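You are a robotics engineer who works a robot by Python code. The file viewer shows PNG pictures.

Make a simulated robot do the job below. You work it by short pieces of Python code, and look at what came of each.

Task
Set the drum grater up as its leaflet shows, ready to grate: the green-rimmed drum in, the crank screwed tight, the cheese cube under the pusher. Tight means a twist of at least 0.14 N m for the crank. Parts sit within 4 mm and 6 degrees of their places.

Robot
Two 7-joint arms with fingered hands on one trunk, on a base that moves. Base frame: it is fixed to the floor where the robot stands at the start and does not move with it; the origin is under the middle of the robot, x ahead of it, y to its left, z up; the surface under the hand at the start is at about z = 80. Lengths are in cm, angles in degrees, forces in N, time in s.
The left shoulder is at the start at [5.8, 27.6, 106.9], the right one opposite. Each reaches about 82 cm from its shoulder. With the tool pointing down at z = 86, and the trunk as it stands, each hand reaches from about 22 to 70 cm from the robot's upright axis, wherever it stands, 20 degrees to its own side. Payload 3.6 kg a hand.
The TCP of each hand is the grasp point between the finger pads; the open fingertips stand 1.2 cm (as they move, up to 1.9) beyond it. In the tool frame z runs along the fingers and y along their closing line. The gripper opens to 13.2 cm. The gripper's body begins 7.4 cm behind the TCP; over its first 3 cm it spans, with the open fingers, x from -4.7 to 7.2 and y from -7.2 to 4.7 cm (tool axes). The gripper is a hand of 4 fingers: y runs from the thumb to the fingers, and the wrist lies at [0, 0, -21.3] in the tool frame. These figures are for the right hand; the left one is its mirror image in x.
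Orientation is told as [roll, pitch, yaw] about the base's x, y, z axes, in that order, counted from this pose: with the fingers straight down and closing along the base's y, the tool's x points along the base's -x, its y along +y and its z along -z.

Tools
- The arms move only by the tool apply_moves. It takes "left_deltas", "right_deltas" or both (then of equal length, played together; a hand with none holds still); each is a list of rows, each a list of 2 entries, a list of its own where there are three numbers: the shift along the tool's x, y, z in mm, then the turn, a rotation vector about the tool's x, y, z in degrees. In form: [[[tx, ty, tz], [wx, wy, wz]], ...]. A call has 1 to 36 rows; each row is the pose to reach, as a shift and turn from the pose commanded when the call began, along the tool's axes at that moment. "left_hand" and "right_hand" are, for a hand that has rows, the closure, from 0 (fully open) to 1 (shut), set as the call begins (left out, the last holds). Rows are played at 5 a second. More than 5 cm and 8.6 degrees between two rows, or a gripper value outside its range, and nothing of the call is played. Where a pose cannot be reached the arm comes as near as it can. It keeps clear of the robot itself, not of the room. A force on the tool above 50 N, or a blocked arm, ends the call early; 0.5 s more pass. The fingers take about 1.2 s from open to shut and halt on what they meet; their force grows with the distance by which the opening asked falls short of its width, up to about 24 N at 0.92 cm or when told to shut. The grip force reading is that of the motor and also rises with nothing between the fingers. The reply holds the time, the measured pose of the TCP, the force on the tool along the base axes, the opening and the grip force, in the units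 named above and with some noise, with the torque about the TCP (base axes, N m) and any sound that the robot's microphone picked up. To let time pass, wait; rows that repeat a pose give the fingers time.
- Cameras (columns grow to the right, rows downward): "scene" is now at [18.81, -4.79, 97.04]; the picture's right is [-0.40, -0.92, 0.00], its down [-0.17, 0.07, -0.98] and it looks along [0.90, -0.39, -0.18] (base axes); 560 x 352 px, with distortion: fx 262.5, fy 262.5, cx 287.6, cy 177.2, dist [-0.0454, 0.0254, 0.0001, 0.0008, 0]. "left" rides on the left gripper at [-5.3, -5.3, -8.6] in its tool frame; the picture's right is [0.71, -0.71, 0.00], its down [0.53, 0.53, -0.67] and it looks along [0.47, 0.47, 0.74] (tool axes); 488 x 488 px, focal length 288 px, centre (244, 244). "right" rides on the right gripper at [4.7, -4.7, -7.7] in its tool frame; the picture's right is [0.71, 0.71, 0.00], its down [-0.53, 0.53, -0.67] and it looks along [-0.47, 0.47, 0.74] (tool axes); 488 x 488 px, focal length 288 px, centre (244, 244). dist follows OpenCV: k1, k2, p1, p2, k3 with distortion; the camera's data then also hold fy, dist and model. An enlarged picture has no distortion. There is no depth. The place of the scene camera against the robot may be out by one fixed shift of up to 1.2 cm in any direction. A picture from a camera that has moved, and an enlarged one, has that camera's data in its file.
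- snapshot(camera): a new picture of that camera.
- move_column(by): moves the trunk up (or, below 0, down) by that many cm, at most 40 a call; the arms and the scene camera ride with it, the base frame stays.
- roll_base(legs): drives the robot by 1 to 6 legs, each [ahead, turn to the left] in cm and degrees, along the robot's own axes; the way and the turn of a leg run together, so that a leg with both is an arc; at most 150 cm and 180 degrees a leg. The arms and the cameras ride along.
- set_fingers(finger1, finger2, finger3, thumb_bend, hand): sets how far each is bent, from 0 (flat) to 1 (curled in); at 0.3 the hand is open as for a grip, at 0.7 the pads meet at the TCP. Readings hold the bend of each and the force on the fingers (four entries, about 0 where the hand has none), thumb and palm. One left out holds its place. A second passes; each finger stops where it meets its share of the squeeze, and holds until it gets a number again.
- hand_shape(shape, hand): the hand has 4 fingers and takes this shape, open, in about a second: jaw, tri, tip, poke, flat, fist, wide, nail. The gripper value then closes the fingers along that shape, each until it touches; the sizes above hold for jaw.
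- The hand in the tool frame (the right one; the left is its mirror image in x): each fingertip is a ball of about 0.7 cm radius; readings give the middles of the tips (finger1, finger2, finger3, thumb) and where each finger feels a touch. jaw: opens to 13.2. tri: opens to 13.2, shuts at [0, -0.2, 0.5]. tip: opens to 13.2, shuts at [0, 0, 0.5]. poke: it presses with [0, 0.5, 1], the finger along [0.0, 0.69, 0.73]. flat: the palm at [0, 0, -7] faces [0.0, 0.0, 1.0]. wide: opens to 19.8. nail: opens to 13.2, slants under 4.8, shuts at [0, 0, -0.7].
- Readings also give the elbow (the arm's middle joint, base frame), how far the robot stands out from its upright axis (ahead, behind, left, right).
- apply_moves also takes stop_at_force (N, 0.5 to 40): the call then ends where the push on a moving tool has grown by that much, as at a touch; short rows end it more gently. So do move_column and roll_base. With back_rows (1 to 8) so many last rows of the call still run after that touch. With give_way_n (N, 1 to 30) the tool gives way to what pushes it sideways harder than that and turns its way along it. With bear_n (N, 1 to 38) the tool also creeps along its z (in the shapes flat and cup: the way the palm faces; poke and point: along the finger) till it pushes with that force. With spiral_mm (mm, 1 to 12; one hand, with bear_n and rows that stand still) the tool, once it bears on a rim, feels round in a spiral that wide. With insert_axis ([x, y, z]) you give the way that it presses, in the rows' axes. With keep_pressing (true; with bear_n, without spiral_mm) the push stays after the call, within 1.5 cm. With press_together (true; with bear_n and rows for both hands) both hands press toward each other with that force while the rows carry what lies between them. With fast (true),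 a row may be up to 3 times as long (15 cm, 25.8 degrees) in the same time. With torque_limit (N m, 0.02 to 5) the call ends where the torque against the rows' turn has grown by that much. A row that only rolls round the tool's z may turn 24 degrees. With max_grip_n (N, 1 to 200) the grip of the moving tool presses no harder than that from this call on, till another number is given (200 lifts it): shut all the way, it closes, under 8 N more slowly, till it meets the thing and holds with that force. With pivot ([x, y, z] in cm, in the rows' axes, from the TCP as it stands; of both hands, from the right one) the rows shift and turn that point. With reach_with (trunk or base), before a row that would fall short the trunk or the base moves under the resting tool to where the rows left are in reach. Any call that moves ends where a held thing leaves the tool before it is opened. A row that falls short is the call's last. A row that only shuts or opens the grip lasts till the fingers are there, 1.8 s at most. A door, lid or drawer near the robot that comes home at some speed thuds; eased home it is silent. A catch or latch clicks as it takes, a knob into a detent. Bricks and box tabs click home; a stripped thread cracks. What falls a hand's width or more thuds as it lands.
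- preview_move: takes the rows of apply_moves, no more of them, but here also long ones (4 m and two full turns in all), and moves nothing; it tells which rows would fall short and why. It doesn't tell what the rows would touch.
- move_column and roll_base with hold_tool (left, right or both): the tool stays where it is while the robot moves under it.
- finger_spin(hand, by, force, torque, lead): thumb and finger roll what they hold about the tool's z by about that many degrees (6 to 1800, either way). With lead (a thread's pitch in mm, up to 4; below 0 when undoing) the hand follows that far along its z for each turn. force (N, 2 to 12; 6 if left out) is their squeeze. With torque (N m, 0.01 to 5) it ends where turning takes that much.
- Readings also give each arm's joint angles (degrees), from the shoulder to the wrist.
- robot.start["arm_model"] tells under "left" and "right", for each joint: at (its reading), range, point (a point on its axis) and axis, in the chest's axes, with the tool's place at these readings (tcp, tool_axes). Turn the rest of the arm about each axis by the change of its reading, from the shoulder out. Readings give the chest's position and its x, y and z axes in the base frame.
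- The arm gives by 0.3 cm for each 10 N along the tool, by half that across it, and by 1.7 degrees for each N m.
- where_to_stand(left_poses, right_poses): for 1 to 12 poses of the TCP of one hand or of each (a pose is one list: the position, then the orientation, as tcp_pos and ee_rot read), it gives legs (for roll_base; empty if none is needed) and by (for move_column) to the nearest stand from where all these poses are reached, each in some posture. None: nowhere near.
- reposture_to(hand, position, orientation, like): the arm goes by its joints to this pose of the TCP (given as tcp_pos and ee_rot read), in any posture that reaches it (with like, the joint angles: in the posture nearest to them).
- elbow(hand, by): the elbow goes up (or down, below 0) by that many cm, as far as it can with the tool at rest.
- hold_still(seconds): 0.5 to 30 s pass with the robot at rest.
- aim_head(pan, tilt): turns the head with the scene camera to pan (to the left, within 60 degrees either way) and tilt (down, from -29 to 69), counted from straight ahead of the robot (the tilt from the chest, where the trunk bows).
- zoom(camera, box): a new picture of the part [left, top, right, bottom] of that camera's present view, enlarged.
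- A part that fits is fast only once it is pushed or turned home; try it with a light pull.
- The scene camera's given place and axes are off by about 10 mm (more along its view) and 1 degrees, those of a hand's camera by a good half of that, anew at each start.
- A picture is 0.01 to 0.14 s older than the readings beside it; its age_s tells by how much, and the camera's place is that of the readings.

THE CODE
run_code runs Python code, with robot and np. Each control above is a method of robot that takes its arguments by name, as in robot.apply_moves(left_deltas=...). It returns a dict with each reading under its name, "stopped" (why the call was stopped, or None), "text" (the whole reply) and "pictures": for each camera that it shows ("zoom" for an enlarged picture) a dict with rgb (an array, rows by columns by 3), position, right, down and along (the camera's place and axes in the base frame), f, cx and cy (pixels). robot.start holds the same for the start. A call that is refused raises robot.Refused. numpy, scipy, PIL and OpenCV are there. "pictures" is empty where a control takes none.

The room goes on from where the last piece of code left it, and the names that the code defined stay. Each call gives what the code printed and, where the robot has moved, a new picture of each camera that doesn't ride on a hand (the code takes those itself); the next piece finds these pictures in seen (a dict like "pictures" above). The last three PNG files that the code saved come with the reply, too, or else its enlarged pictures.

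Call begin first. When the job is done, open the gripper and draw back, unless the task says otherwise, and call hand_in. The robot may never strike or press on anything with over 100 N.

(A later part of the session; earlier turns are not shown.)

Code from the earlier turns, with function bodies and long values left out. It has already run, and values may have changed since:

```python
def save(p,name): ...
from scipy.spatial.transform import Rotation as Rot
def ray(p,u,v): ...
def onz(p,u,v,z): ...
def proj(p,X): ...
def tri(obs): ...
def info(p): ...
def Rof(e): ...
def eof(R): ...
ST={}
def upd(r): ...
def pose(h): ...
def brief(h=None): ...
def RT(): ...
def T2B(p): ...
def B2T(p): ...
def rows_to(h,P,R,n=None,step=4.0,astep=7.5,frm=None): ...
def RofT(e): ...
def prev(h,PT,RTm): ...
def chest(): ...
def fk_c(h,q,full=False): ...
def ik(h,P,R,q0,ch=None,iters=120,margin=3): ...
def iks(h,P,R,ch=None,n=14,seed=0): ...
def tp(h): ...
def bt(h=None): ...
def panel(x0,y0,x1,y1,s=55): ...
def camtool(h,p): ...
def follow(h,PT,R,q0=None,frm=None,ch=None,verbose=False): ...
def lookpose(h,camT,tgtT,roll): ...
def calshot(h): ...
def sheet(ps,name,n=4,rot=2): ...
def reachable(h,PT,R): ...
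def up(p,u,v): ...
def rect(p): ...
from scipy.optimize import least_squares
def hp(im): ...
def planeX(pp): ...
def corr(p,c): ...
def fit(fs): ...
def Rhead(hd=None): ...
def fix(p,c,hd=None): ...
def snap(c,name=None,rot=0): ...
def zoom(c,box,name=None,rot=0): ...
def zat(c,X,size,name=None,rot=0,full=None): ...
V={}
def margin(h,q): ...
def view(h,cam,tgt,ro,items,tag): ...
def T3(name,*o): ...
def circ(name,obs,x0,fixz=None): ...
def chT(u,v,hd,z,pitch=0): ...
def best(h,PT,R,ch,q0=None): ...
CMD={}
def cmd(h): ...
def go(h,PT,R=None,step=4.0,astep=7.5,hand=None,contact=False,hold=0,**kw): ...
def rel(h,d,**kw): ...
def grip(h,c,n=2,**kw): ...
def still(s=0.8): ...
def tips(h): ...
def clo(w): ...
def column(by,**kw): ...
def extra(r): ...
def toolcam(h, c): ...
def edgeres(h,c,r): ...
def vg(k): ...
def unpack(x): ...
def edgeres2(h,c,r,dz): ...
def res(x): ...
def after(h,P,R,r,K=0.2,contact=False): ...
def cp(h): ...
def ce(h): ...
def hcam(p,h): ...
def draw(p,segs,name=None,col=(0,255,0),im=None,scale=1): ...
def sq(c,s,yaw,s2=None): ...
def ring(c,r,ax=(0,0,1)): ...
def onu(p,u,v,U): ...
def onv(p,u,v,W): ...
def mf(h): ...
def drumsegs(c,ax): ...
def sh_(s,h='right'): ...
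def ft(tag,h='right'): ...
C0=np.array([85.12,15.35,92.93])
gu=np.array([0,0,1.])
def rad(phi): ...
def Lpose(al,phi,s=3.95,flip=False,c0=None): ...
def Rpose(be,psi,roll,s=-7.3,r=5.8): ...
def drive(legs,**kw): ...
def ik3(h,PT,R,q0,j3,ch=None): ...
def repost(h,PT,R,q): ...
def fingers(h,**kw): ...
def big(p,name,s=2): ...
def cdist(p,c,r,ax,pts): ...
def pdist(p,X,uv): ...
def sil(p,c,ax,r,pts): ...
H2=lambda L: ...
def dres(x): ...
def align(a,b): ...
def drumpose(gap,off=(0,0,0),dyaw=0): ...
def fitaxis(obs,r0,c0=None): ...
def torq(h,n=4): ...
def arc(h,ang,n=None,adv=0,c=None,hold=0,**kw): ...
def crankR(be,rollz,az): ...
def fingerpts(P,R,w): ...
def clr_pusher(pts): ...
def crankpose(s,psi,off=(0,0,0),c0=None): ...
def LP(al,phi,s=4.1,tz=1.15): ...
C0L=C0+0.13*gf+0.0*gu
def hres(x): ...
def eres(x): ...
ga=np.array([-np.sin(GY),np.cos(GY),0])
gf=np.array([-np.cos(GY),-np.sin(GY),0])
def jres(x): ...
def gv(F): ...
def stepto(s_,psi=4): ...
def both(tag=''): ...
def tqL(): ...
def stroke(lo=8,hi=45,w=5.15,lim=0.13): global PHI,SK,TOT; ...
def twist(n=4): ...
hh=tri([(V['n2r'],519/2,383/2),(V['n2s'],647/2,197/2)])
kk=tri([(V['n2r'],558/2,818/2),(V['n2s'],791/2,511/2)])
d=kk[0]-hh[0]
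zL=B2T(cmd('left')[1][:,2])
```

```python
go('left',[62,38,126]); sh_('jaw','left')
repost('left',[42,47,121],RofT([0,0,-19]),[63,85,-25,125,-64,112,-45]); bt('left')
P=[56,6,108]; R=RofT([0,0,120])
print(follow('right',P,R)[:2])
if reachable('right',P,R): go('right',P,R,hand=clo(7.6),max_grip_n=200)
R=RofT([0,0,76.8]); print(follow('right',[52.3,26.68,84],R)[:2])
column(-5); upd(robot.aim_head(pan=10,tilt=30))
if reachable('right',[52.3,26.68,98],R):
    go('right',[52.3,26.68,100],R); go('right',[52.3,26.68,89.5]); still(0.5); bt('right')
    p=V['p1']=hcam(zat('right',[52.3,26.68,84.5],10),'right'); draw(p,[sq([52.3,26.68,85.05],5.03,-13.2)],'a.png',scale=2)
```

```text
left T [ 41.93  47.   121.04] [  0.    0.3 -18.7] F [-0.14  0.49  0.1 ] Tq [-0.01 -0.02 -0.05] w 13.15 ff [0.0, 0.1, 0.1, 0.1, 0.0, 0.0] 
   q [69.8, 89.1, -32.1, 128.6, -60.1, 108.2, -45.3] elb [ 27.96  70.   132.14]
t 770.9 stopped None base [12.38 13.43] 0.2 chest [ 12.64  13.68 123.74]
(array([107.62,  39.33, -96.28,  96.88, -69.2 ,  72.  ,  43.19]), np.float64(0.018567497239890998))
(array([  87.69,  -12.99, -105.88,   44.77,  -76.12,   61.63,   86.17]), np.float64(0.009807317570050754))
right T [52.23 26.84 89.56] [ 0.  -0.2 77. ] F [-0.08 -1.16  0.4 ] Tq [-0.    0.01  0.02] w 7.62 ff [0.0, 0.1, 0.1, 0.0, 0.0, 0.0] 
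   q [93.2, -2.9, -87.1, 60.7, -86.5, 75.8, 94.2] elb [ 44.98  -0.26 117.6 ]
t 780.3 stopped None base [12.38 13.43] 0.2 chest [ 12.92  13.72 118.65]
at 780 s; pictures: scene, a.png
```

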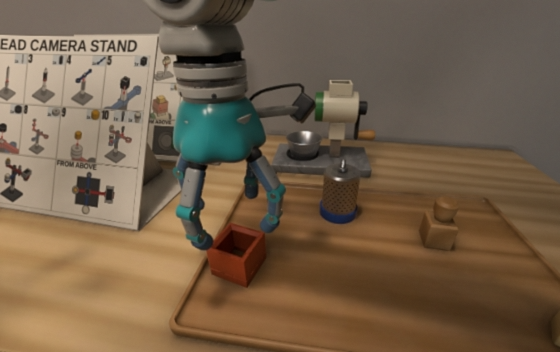

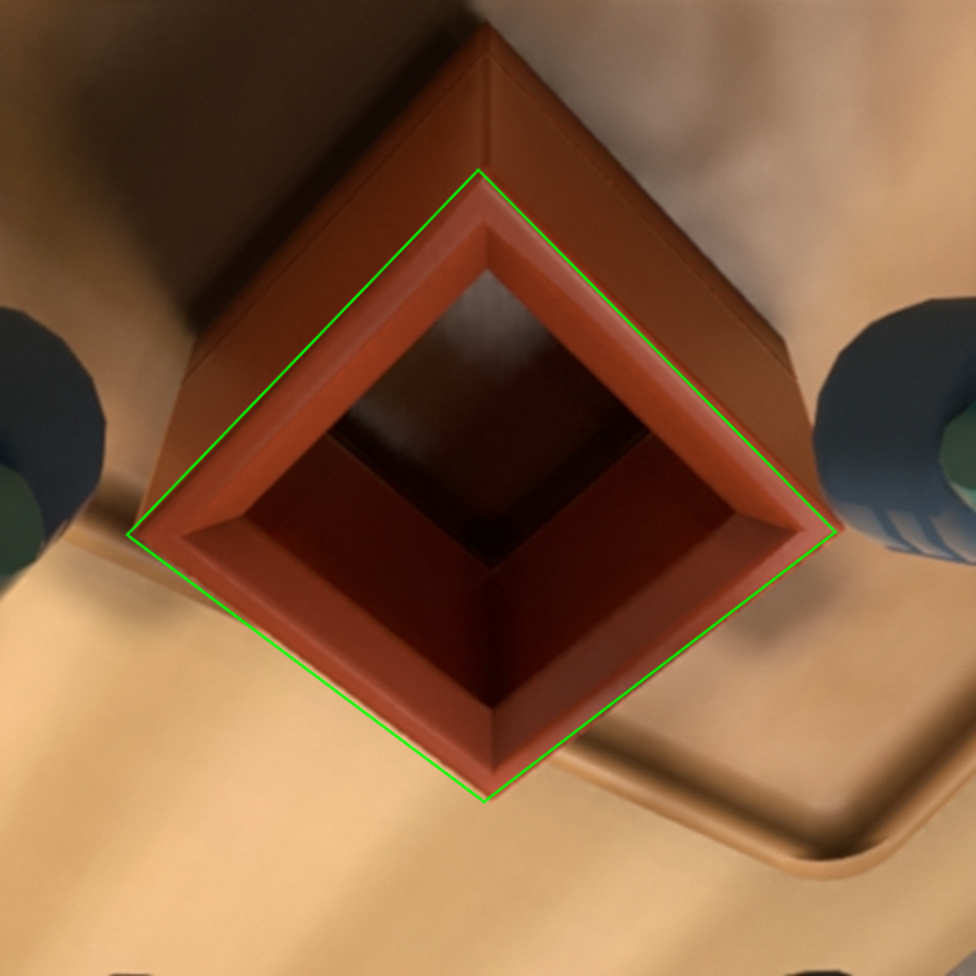

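```python
c4=np.array([onz(p,u/2,v/2,85.05) for u,v in [(486,173),(844,528),(491,800),(135,535)]]); hc_=c4.mean(0); print(hc_)
go('right',[hc_[0],hc_[1],84.4],step=1.2,stop_at_force=3)
grip('right',1.0,n=6,max_grip_n=12); bt('right'); print(ST['right_fingertips']); HZ=cp('right')[2]-80.75
rel('right',[0,0,3],step=1); rel('right',[0,0,15],step=3); still(0.6); bt('right'); print(mf('right'))
V['p2']=hcam(zat('right',cp('right'),10),'right'); draw(V['p2'],[sq(cp('right')+[0,0,4.3-HZ],5.03,-13.2),sq(cp('right')+[0,0,-HZ],5.03,-13.2)],'a.png',scale=2);
```

```text
[52.23 26.64 85.05]
  >> right hand out of reach, approached as far as the arm can: row 4 (row 4: the arm would meet the robot's body; short by 1.0 cm and 0.0 degrees)
  >> stopped in row 3 (right hand): the held thing left the tool; the commanded pose is now the measured one
STOPPED stopped in row 3 (right hand): the held thing left the tool; the commanded pose is now the measured one
right T [52.34 26.6  86.33] [ 0.  -0.1 77. ] F [-0.68  0.89  0.2 ] Tq [ 0.03  0.03 -0.02] w 1.71 ff [0.0, 0.0, 0.0, 0.1, 0.0, 0.1] 
   q [87.6, -4.5, -85.2, 58.8, -93.0, 76.4, 93.4] elb [ 44.6   -0.57 114.75]
t 784.6 stopped stopped in row 3 (right hand): the held thing left the tool; the commanded pose is now the measured one base [12.38 13.43] 0.2 chest [ 12.94  13.85 118.49]
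[[1.72, -0.04, 0.62], [0.03, 1.76, 0.55], [-1.69, 0.03, 0.59], [-0.04, -1.34, 0.6]]
right T [ 52.26  26.58 104.43] [ 0.2 -0.1 77. ] F [-0.22 -0.9  -0.5 ] Tq [-0.    0.01 -0.01] w 0.01 ff [0.0, 0.0, 0.1, 0.0, 0.0, 0.0] 
   q [103.9, 3.4, -72.6, 64.9, -81.9, 90.9, 95.4] elb [ 45.38  -1.64 124.78]
t 788.0 stopped None base [12.38 13.43] 0.2 chest [ 12.94  13.85 118.49]
[ 0.17 -0.2   0.2 ]
at 788 s; pictures: scene, a.png
```

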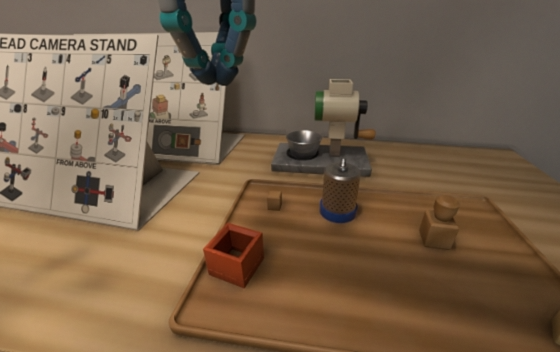

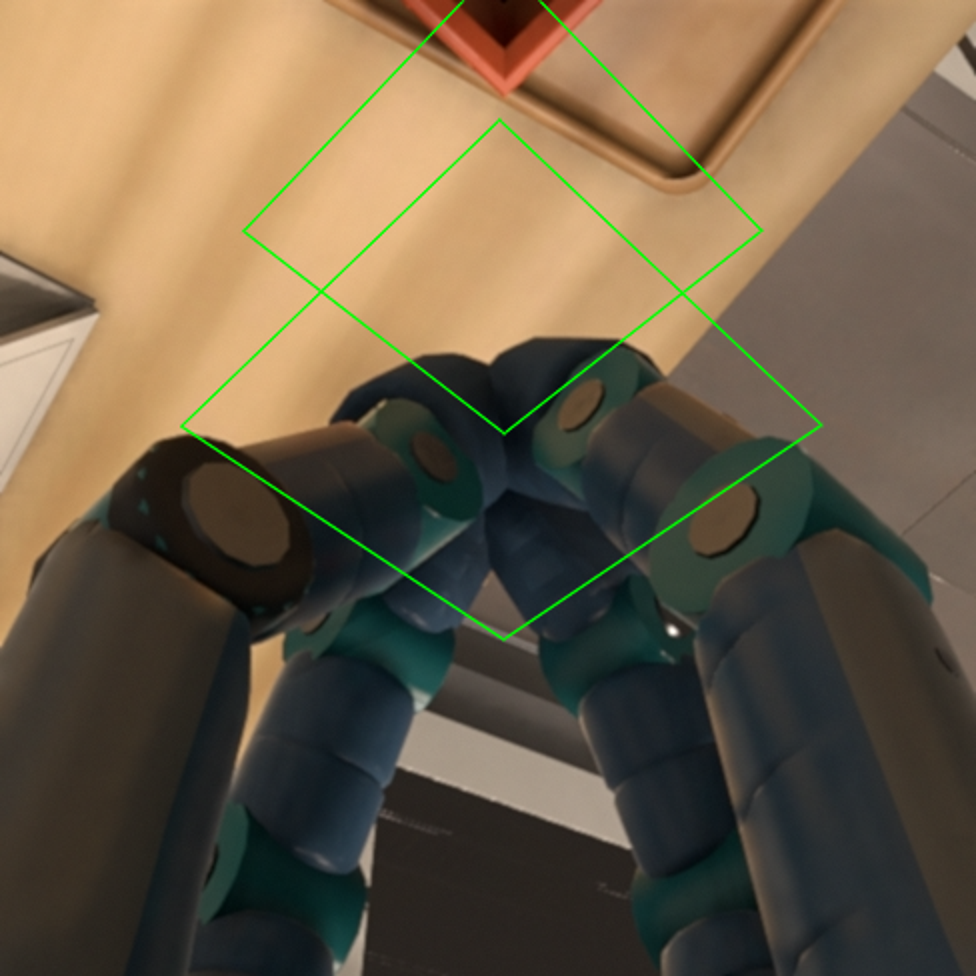

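```python
_go=go
def go(*a,**k):
    r=_go(*a,**k)
    if 'out of reach' in r['text']: CMD.clear(); raise RuntimeError('fell short')
    return r
go('right',[50,-8,108],RofT([0,0,40]),hand=clo(7.6)); column(5)
drive([[-9.5,0]]); bt('right')
drive([[0,67]]); bt()
upd(robot.aim_head(pan=-60,tilt=22))
for P in ([52.25,26.65,100],[52.25,26.65,84.4]): print(follow('right',P,RofT([0,0,76.8]))[:2])
for P in ([85.15,15.35,106],[85.15,15.35,100],[85.15,15.35,112]): print(follow('right',P,RofT([0,0,92.3]))[:2])
```

```text
right T [ 40.4   -7.9  112.97] [-0.1  0.1 40.2] F [-0.09 -0.49  0.7 ] Tq [-0.   -0.06 -0.01] w 7.62 ff [0.1, 0.1, 0.0, 0.0, 0.1, 0.0] 
   q [81.3, 64.1, -57.6, 120.3, -77.3, 98.9, 125.2] elb [ 30.64 -34.62 129.4 ]
t 792.8 stopped None base [ 2.81 13.55] 0.3 chest [  3.03  13.65 123.44]
left T [-12.3   52.   120.94] [-0.1  0.2 49. ] F [0.26 1.03 0.  ] Tq [ 0.01 -0.   -0.01] w 13.15 ff [0.1, 0.1, 0.1, 0.0, 0.0, 0.1] 
   q [62.3, 82.5, -20.8, 127.9, -61.4, 115.1, -41.4] elb [-37.74  49.22 128.79]
right T [ 41.56  38.83 112.87] [ -0.1   0.2 107.9] F [-0.18  0.13 -1.1 ] Tq [-0.01 -0.02 -0.03] w 7.62 ff [0.1, 0.0, 0.0, 0.0, 0.0, 0.1] 
   q [81.4, 63.8, -57.7, 120.3, -77.3, 98.8, 125.4] elb [ 62.13  19.74 129.37]
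t 796.8 stopped None base [ 7.55 12.25] 68.1 chest [  7.6   12.4  123.47]
(array([ 53.33,  93.99, -62.41, 136.81, -92.54,  75.28, 138.39]), np.float64(0.002596698644999609))
(array([  39.33,   78.56,  -73.4 ,  124.23, -117.24,   64.3 ,  141.55]), np.float64(0.002240205835026321))
(array([ 47.41, 107.69, -66.6 ,  74.72, -67.35,  76.77,  44.72]), np.float64(0.005853224207493729))
(array([ 42.08, 104.04, -68.97,  74.59, -66.73,  68.33,  44.62]), np.float64(0.006127666523007087))
(array([ 53.14, 109.25, -62.8 ,  72.38, -69.51,  86.82,  44.6 ]), np.float64(0.007207705112641875))
at 799 s; pictures: scene
```

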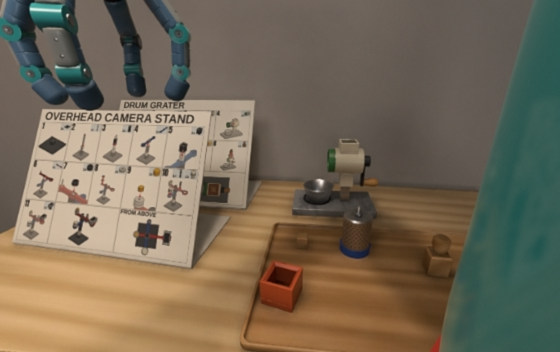

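```python
go('right',[62,22,110],RofT([0,0,92.3])); go('right',[85.15,15.35,108]); go('right',[85.15,15.35,102]); still(0.6); bt('right')
p=V['q1']=hcam(zat('right',[85.15,15.35,97.85],9),'right'); draw(p,[sq([85.15,15.35,97.85],4.21,2.3)],'a.png',scale=2)
rel('right',[0,0,6]); go('right',[60,24,106],RofT([0,0,80])); go('right',[52.25,26.65,97],RofT([0,0,76.8])); go('right',[52.25,26.65,89.5]); still(0.6); bt('right')
p=V['p3']=hcam(zat('right',[52.3,26.68,84.5],10),'right'); draw(p,[sq([52.25,26.65,85.05],5.03,-13.2)],'b.png',scale=2);
```

```text
right T [ 85.01  15.38 102.06] [ 0.  -0.2 92.6] F [ 0.36 -0.04 -0.4 ] Tq [ 0.01 -0.02 -0.02] w 7.62 ff [0.0, 0.0, 0.0, 0.0, 0.0, 0.0] 
   q [42.6, 106.0, -66.7, 75.5, -66.7, 71.1, 44.9] elb [ 64.52  -3.39 131.97]
t 804.5 stopped None base [ 7.82 12.08] 68.2 chest [  7.67  12.42 123.57]
right T [52.32 26.99 89.56] [ 0.1 -0.3 76.5] F [ 0.41 -1.25  0.  ] Tq [0.01 0.02 0.  ] w 7.62 ff [0.0, 0.0, 0.1, 0.1, 0.0, 0.1] 
   q [45.1, 84.5, -71.4, 130.3, -109.6, 67.5, 141.5] elb [ 66.47   4.51 122.55]
t 810.0 stopped None base [ 7.82 12.08] 68.2 chest [  7.79  12.45 123.15]
at 810 s; pictures: scene, a.png, b.png
```

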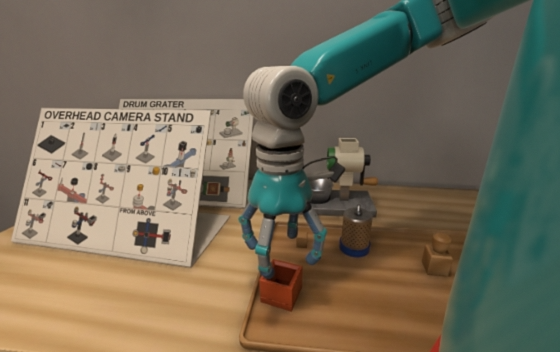

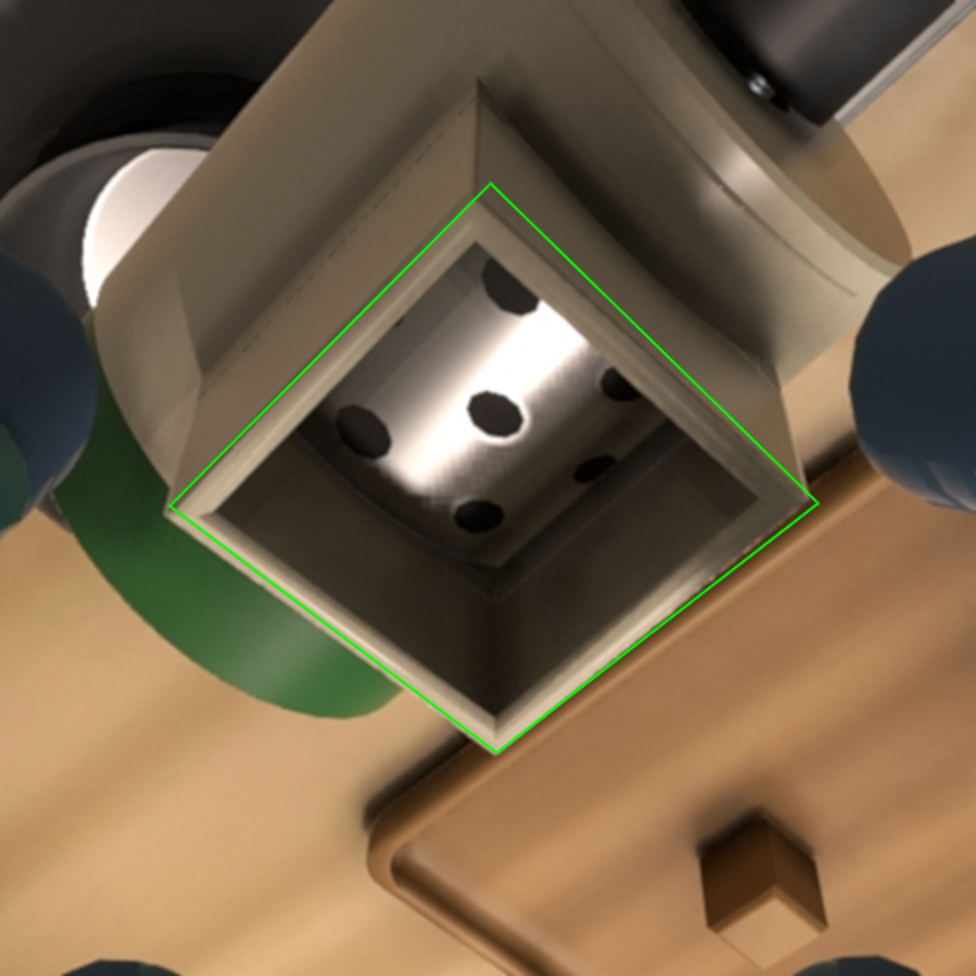

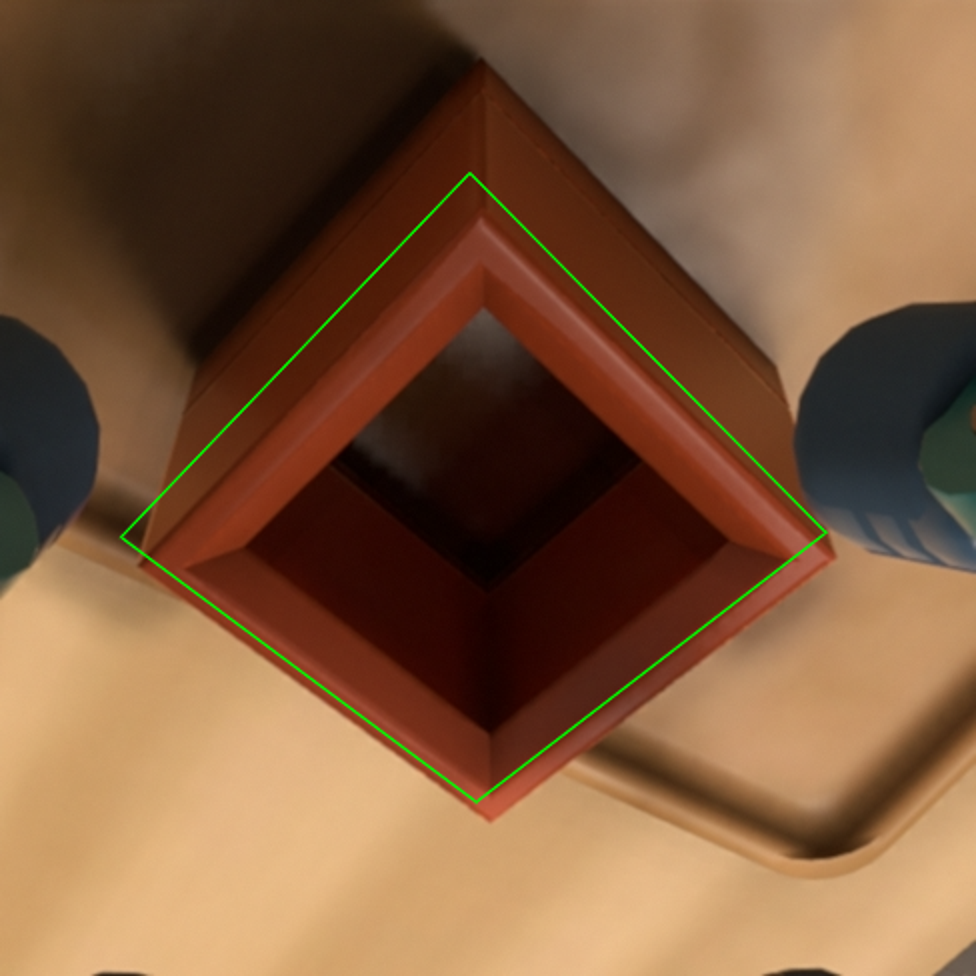

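```python
def fitsq(p,pts,z,yaw0):
    c4=np.array([onz(p,u/2,v/2,z) for u,v in pts]); c=c4.mean(0); an=[]
    for i in range(4):
        d=c4[(i+1)%4]-c4[i]; an.append((np.degrees(np.arctan2(d[1],d[0]))-yaw0+45)%90-45+yaw0)
    print(c,'sides',np.linalg.norm(c4-np.roll(c4,1,0),axis=1),'yaw %.1f'%np.mean(an)); return c,np.mean(an)
CH,CY=fitsq(V['q1'],[(477,195),(812,501),(497,757),(163,513)],97.85,2)
hc_,hy=fitsq(V['p3'],[(481,214),(836,557),(491,822),(138,564)],85.05,-13)
go('right',[hc_[0],hc_[1],88],RofT([0,0,hy+90])); go('right',[hc_[0],hc_[1],84.4],step=1.0,stop_at_force=3); bt('right')
assert tp('right')[0][2]<84.7
grip('right',1.0,n=6,max_grip_n=12); bt('right'); print(ST['right_fingertips']); HZ=cp('right')[2]-80.75
assert ST['right_grip_width']>4
rel('right',[0,0,3],step=1); rel('right',[0,0,15],step=3); still(0.6); bt('right'); print(mf('right'))
V['p4']=hcam(zat('right',cp('right'),10),'right'); draw(V['p4'],[sq(cp('right')+[0,0,4.3-HZ],5.03,hy),sq(cp('right')+[0,0,-HZ],5.03,hy)],'a.png',scale=2);
```

```text
[85.14 15.43 97.85] sides [4.17 4.17 4.23 4.25] yaw 3.3
[51.96 26.85 85.05] sides [4.99 5.03 5.03 5.06] yaw -12.8
right T [51.99 26.88 84.46] [-0.1  0.3 77. ] F [-0.54 -0.05 -0.5 ] Tq [0.   0.01 0.04] w 7.62 ff [0.1, 0.0, 0.1, 0.0, 0.0, 0.0] 
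   q [40.7, 78.4, -73.8, 124.9, -116.6, 65.3, 142.0] elb [ 65.99   5.32 118.92]
t 812.4 stopped None base [ 7.82 12.08] 68.2 chest [  7.79  12.45 123.15]
right T [51.99 26.88 84.47] [-0.1  0.2 77. ] F [-0.13 -0.18 -0.1 ] Tq [-0.    0.01  0.02] w 4.48 ff [10.9, 10.7, 10.3, 0.0, 12.0, 0.0] 
   q [40.7, 78.4, -73.8, 125.0, -116.6, 65.3, 142.0] elb [ 65.99   5.32 118.92]
t 815.0 stopped None base [ 7.82 12.08] 68.2 chest [  7.79  12.46 123.15]
[[2.93, 0.0, 0.47], [-0.02, 3.07, 0.48], [-2.97, -0.02, 0.48], [-0.01, -2.82, 0.46]]
right T [ 51.96  26.88 102.36] [ 0.   0.2 77.1] F [ 0.76  0.5  -0.4 ] Tq [ 0.02 -0.04  0.01] w 4.47 ff [10.9, 10.5, 10.4, 0.0, 11.4, 0.0] 
   q [55.2, 94.3, -59.0, 137.1, -88.3, 78.7, 138.2] elb [ 65.84   2.27 129.32]
t 818.0 stopped None base [ 7.82 12.08] 68.2 chest [  7.68  12.3  123.78]
[-0.1  -0.32 -0.4 ]
at 818 s; pictures: scene, a.png
```

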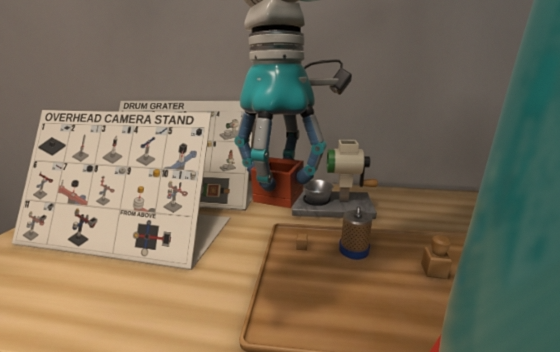

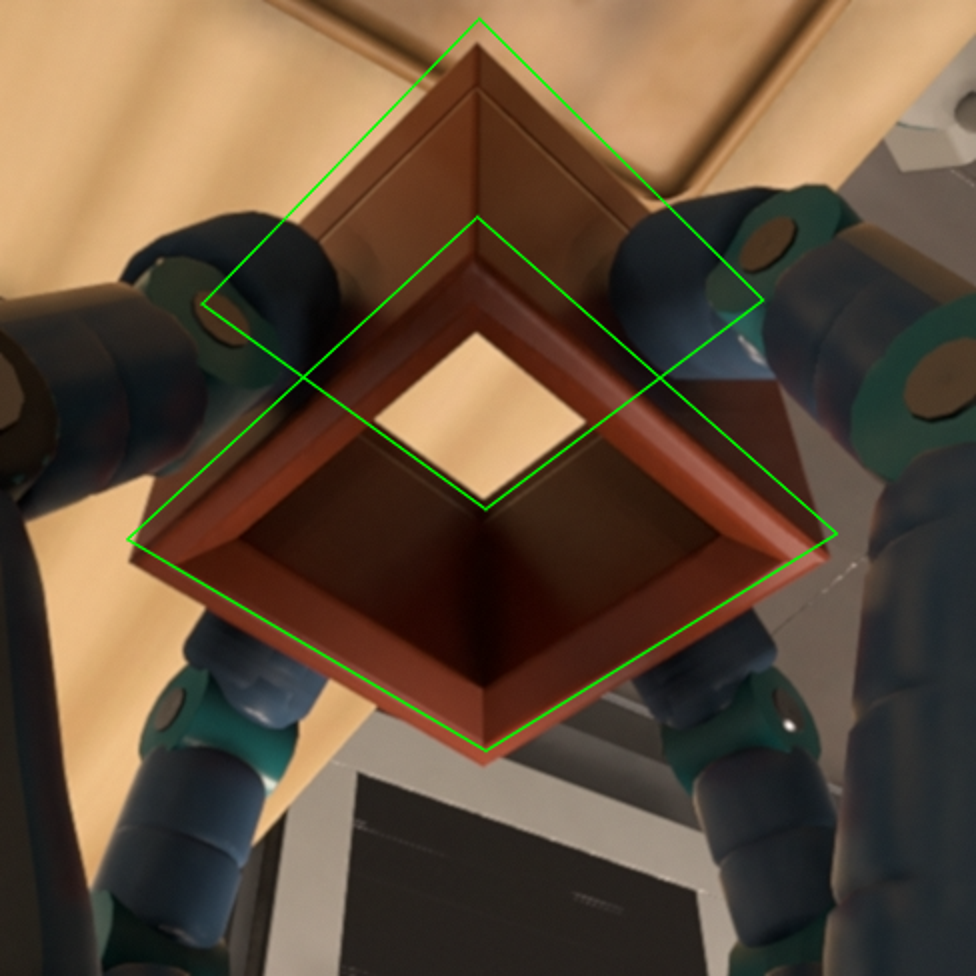

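```python
def fitbox(p,obs,x0,size):
    "obs: [((sx,sy,dz),(u,v))] corners of a square prism; x=(centre of top, roll,pitch,yaw)"
    def f(x):
        R=Rot.from_euler('xyz',x[3:6],degrees=True).as_matrix()
        return np.r_[np.concatenate([pdist(p,x[:3]+R@np.array([a*size/2,b*size/2,dz]),np.array(uv)/2) for (a,b,dz),uv in obs]),x[3:5]*0.005]
    s=least_squares(f,x0); return s.x,np.std(s.fun)
x,e=fitbox(V['p4'],[((1,-1,0),(477,256)),((-1,-1,0),(829,557)),((-1,1,0),(484,767)),((1,1,0),(129,560)),((1,-1,-4.25),(478,42))],np.r_[cp('right')+[0,0,.65],0,0,hy],5.03); print(x,e,x[:3]-cp('right'))
Rb=Rot.from_euler('xyz',x[3:6],degrees=True).as_matrix(); P,R=cmd('right'); BO=R.T@(T2B(x[:3]+Rb@[0,0,-4.25])-P); BR=R.T@RT()@Rb; print(BO)
def boxpose(c,yaw):
    R=RT()@Rot.from_euler('z',yaw,degrees=True).as_matrix()@BR.T; return np.array(c)-B2T(R@BO),R
rel('right',[0,0,5]); go('right',*boxpose(CH+[0,0,5],3.0)); go('right',*boxpose(CH+[0,0,0.6],3.0),step=1.5,stop_at_force=3); still(0.6); bt('right')
V['p5']=hcam(zat('right',CH+[0,0,2],10),'right'); big(V['p5'],'a.png'); V['p5s']=zat('scene',CH+[0,0,1],8); big(V['p5s'],'b.png')
```

```text
[ 51.8   27.09 103.08  -0.61  -0.57 -12.94] 0.013795494508231622 [-0.13  0.24  0.71]
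[-0.17  0.14  3.54]
right T [ 85.36  15.25 101.94] [ 0.2 -0.5 93.3] F [-1.03  0.04 -1.1 ] Tq [0.01 0.   0.03] w 4.5 ff [10.7, 11.4, 11.5, 0.1, 11.7, 0.0] 
   q [46.4, 105.8, -71.1, 74.6, -65.7, 70.8, 42.9] elb [ 64.55  -3.25 131.67]
t 824.0 stopped None base [ 7.82 12.08] 68.2 chest [  7.67  12.35 123.55]
at 824 s; pictures: scene, a.png, b.png
```

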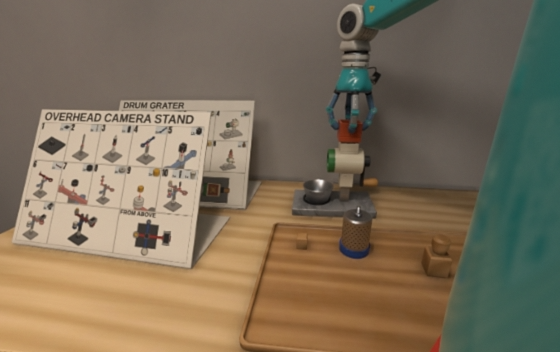

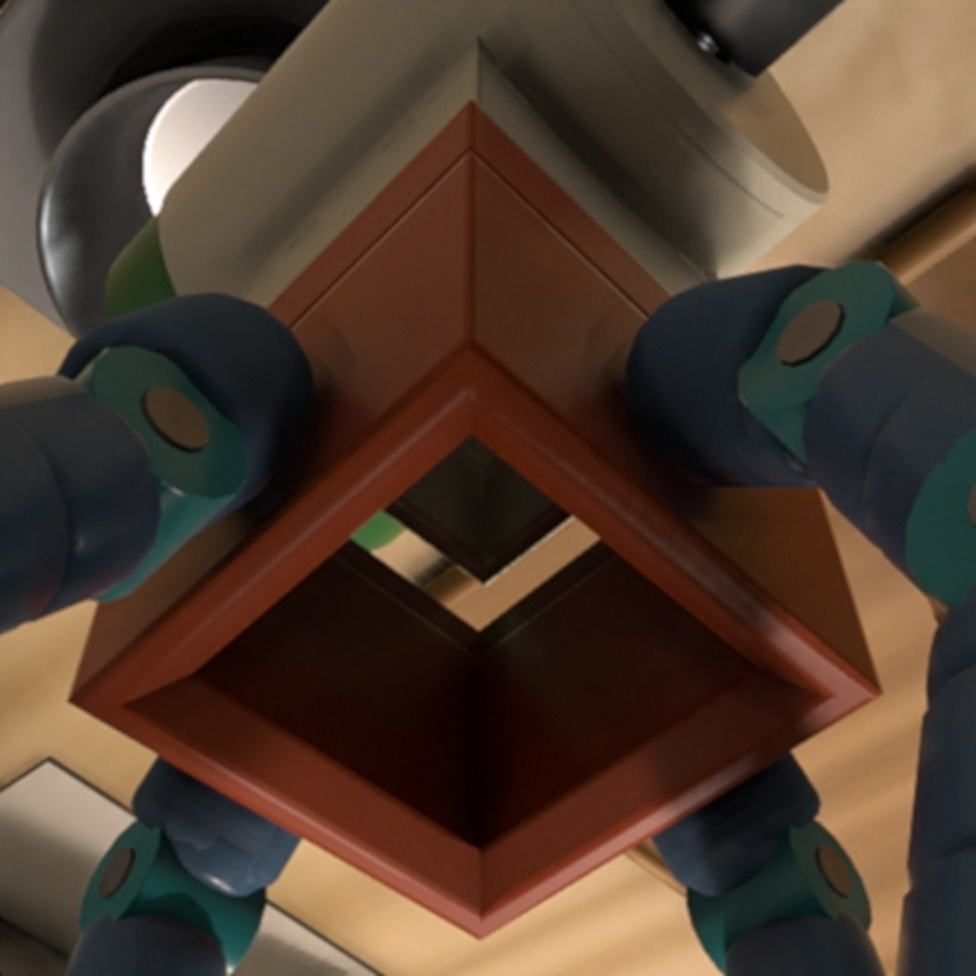

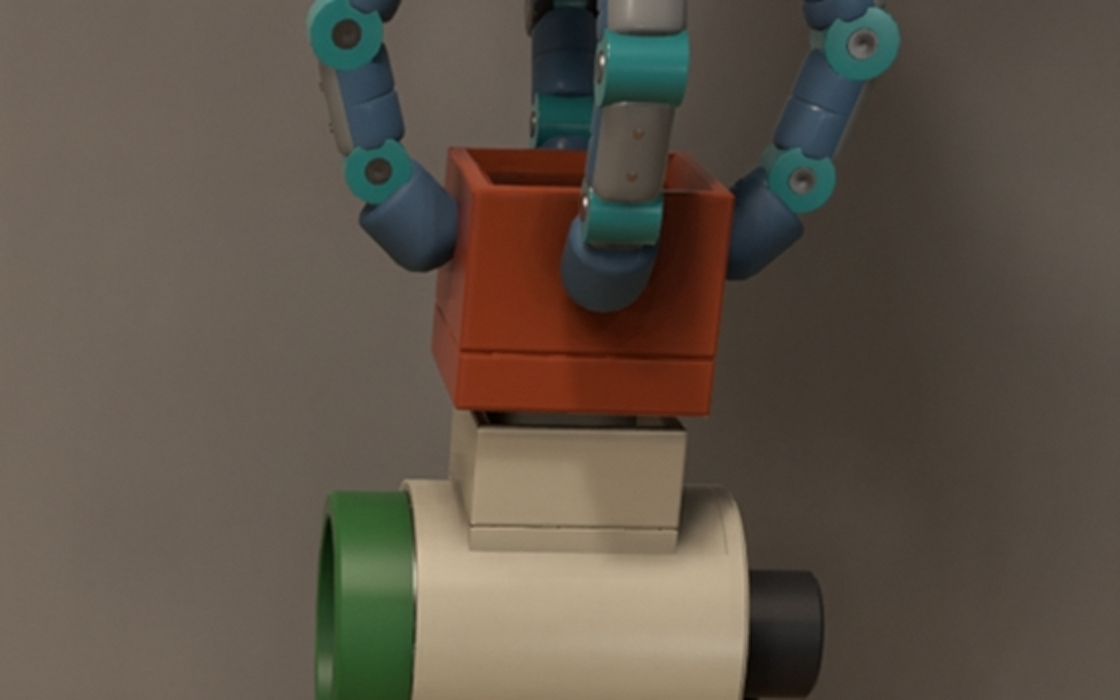

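```python
z0=cp('right')[2]
go('right',*boxpose(CH+[0,0,-1.6],3.0),step=0.15,stop_at_force=3); still(0.6); bt('right'); print('sank',z0-0.6-tp('right')[0][2],mf('right'))
V['p6s']=zat('scene',CH+[0,0,0],8); big(V['p6s'],'b.png')
```

```text
STOPPED stopped in row 14 (right hand): the force on the tool changed by as much as was asked; the commanded pose now lies on the row's line, as far along as the tool got
  >> stopped in row 14 (right hand): the force on the tool changed by as much as was asked; the commanded pose now lies on the row's line, as far along as the tool got
right T [ 85.43  15.39 100.44] [ 0.2 -0.6 93.3] F [-0.35 -0.41  1.4 ] Tq [-0.08 -0.03  0.01] w 4.55 ff [11.8, 12.0, 11.7, 0.0, 11.4, 0.1] 
   q [45.0, 104.6, -71.7, 74.2, -65.7, 68.7, 42.9] elb [ 64.89  -2.54 131.2 ]
t 827.8 stopped None base [ 7.82 12.08] 68.2 chest [  7.63  12.33 123.55]
sank 0.9266273976128616 [-0.09 -0.72  1.88]
at 828 s; pictures: scene, b.png
```

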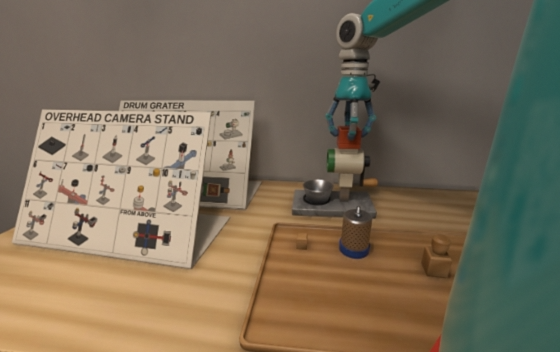

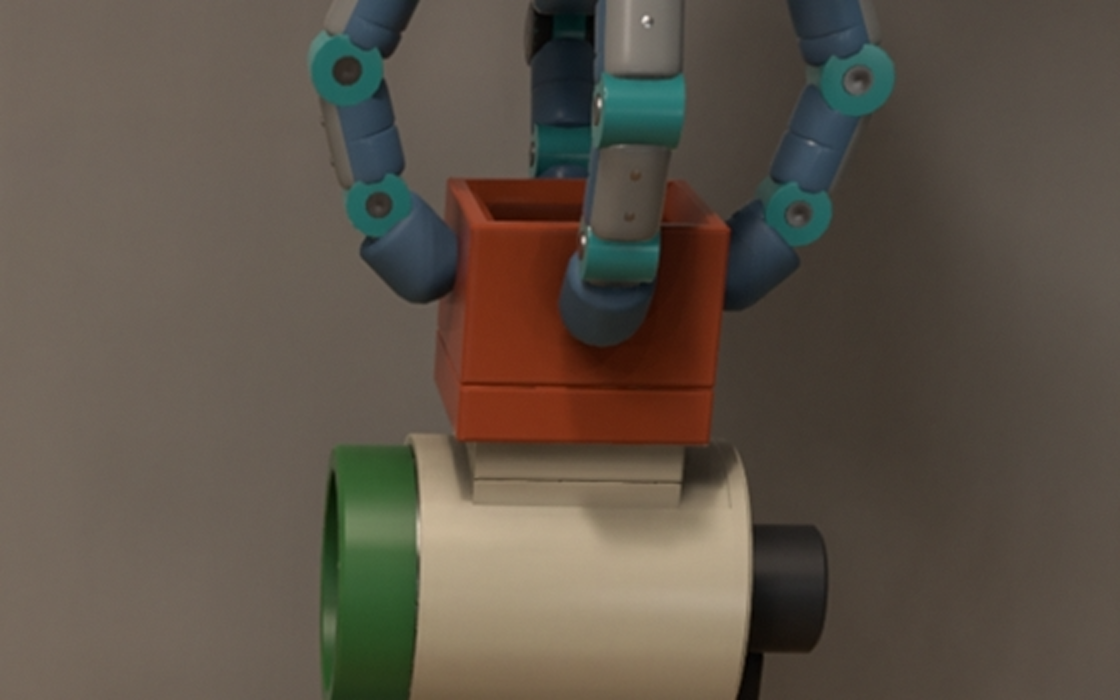

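```python
for i in range(2):
    rel('right',[0,0,-0.2],contact=True,hold=2); print(tp('right')[0],mf('right'))
rel('right',[0,0,0.4],contact=True,hold=1)
grip('right',clo(7.6),n=4); rel('right',[0,0,2.5],step=1); go('right',[85.15,15.4,105.2],RofT([0,0,93])); still(0.6); bt('right')
V['p7']=hcam(zat('right',CH+[0,0,3],9),'right'); big(V['p7'],'a.png'); V['p7s']=zat('scene',CH+[0,0,-4],22); big(V['p7s'],'b.png')
```

```text
[ 85.44  15.38 100.41] [-0.3  -0.39  4.87]
[ 85.45  15.41 100.39] [-0.4  -1.16  6.84]
right T [ 85.13  15.2  105.2 ] [ 0.1  0.1 93.1] F [ 0.46 -1.79 -0.1 ] Tq [-0.01 -0.02  0.03] w 7.54 ff [0.0, 0.0, 0.0, 0.1, 0.0, 0.0] 
   q [48.0, 107.7, -68.3, 75.3, -67.1, 75.6, 44.0] elb [ 63.85  -3.65 132.7 ]
t 835.2 stopped None base [ 7.82 12.08] 68.2 chest [  7.74  12.44 123.53]
at 835 s; pictures: scene, a.png, b.png
```

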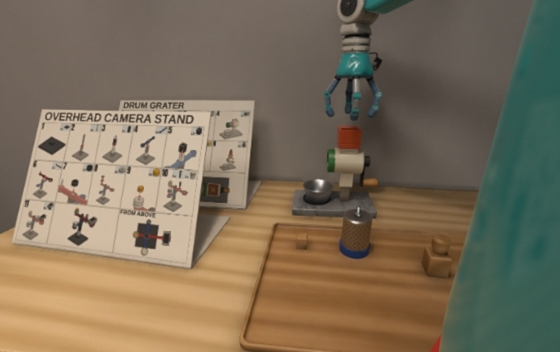

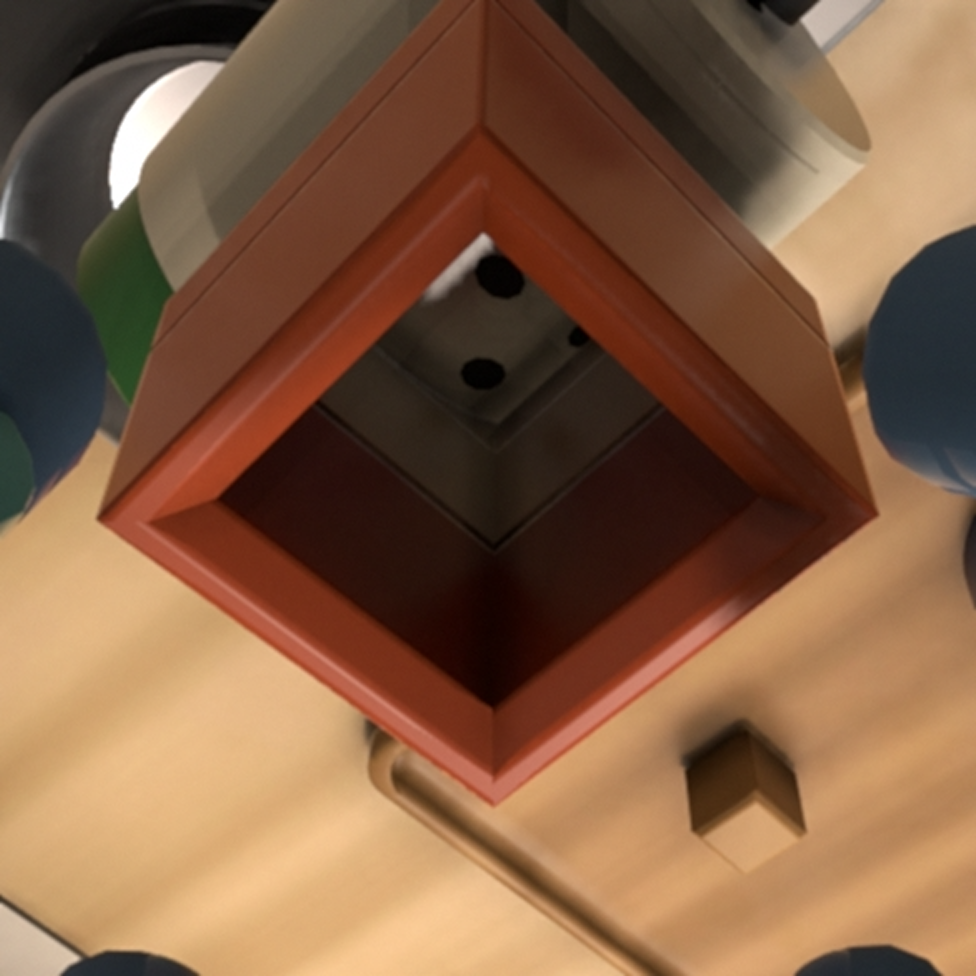

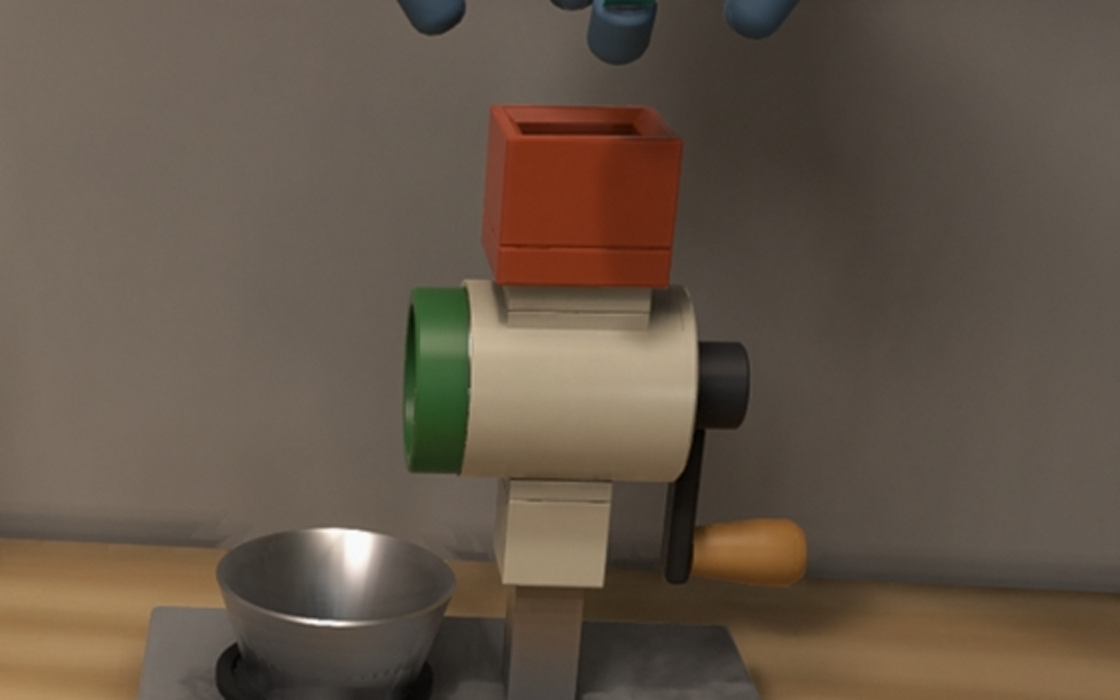

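```python
HP,HY=fitsq(V['p7'],[(486,128),(879,514),(494,806),(98,519)],100.95,2)
fitsq(V['p7'],[(484,231),(757,495),(493,708),(217,499)],100.55,2)
rel('right',[0,0,5]); go('right',[62,12,108],RofT([0,0,75]),hand=clo(5.4)); bt('right')
for back in (0,12,22):
    ch=chT(7.7-back*np.cos(np.radians(68.2)),12.4-back*np.sin(np.radians(68.2)),68.2,123.5,0.5); q=np.array(ST['right_joint angles'])
    for P in ([48.6,-8.1,100],[48.6,-8.1,92],[48.6,-8.1,83.6]):
        q,e,pts=ik('right',T2B(P),RofT([0,0,59.5]),q,ch); print(back,q.round(),np.round(e,1),B2T(pts[3]))
```

```text
[ 84.99  15.68 100.95] sides [5.14 5.08 5.15 5.14] yaw 2.9
[ 84.99  15.7  100.55] sides [3.68 3.65 3.62 3.64] yaw 3.1
right T [ 61.93  11.99 108.14] [ 0.2  0.2 74.6] F [-0.18 -0.09 -0.4 ] Tq [-0.    0.01  0.  ] w 5.41 ff [0.1, 0.0, 0.0, 0.0, 0.0, 0.0] 
   q [49.4, 138.4, -67.9, 135.3, -66.7, 62.1, 92.6] elb [ 53.6  -12.62 142.13]
t 837.6 stopped None base [ 7.82 12.08] 68.2 chest [  7.74  12.41 123.53]
0 [  -7.  144. -107.  141.   46.   24.  -54.] [ 3.4 10.5] [ 54.16  -2.99 147.22]
0 [  52.  144. -144.  141.   57.  -15.  -73.] [1.9 5.4] [ 50.09 -16.89 140.65]
0 [  60.  144. -144.  141.   60.  -27.  -73.] [7.4 5.4] [ 50.3  -18.09 138.6 ]
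12 [  6. 144. -71. 141. -46.  24.  73.] [ 3.4 10.2] [ 49.09 -15.58 147.27]
12 [-52. 144. -33. 141. -47. -14.  83.] [1.8 4.8] [ 55.66  -2.83 140.35]
12 [-57.  94.  -9. 137.  40. -43. -29.] [0. 0.] [ 56.31 -24.58 127.4 ]
22 [ -9. 144. -37. 141. -65.  24. 114.] [0.7 2.2] [ 46.82 -19.51 147.25]
22 [ -38.  133.  -17.  138. -113.   22.  160.] [0. 0.] [ 52.59 -17.32 140.44]
22 [ -63.  128.    0.  130. -129.   19.  169.] [3.5 2.9] [ 54.9  -17.89 135.55]
at 838 s; pictures: scene
```

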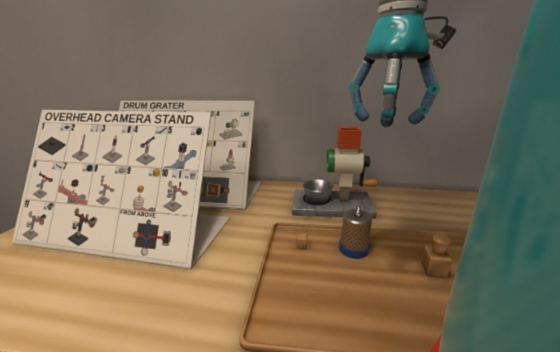

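```python
HP,HY=fitsq(V['p7'],[(486,128),(879,514),(494,806),(98,519)],101.2,2)
go('right',[58,28,110],RofT([0,0,90]))
drive([[-8,0]]); drive([[0,-48]]); bt('right'); upd(robot.aim_head(pan=-45,tilt=38))
R=RofT([0,0,59.5])
if reachable('right',[48.6,-8.1,98],R):
    go('right',[48.6,-8.1,98],R); go('right',[48.6,-8.1,88]); still(0.6); bt('right'); print(reachable('right',[48.6,-8.1,83.5],R))
    p=V['e1']=hcam(zat('right',[48.6,-8.1,83],7),'right'); draw(p,[sq([48.6,-8.1,83.6],2.95,-30.5)],'a.png',scale=2)
```

```text
[ 85.1   15.57 101.2 ] sides [5.04 4.99 5.05 5.04] yaw 2.9
right T [ 49.88 -18.7  109.79] [ 0.1 -0.2 42.7] F [0.4  0.99 0.2 ] Tq [0.02 0.   0.  ] w 5.43 ff [0.1, 0.0, 0.0, 0.1, 0.1, 0.0] 
   q [53.3, 100.1, -44.9, 124.8, -75.9, 87.7, 109.7] elb [ 33.86 -43.09 131.49]
t 843.7 stopped None base [4.1  7.41] 21.2 chest [  4.06   7.6  123.55]
right T [48.91 -7.93 87.89] [-0.3  0.2 59.4] F [-0.26 -1.03 -0.3 ] Tq [ 0.   -0.01 -0.04] w 5.43 ff [0.0, 0.1, 0.0, 0.0, 0.0, 0.0] 
   q [43.0, 65.9, -61.7, 117.6, -112.2, 79.8, 111.3] elb [ 41.43 -34.9  115.68]
t 848.0 stopped None base [4.1  7.43] 21.1 chest [  4.18   7.63 123.49]
True
at 848 s; pictures: scene, a.png
```

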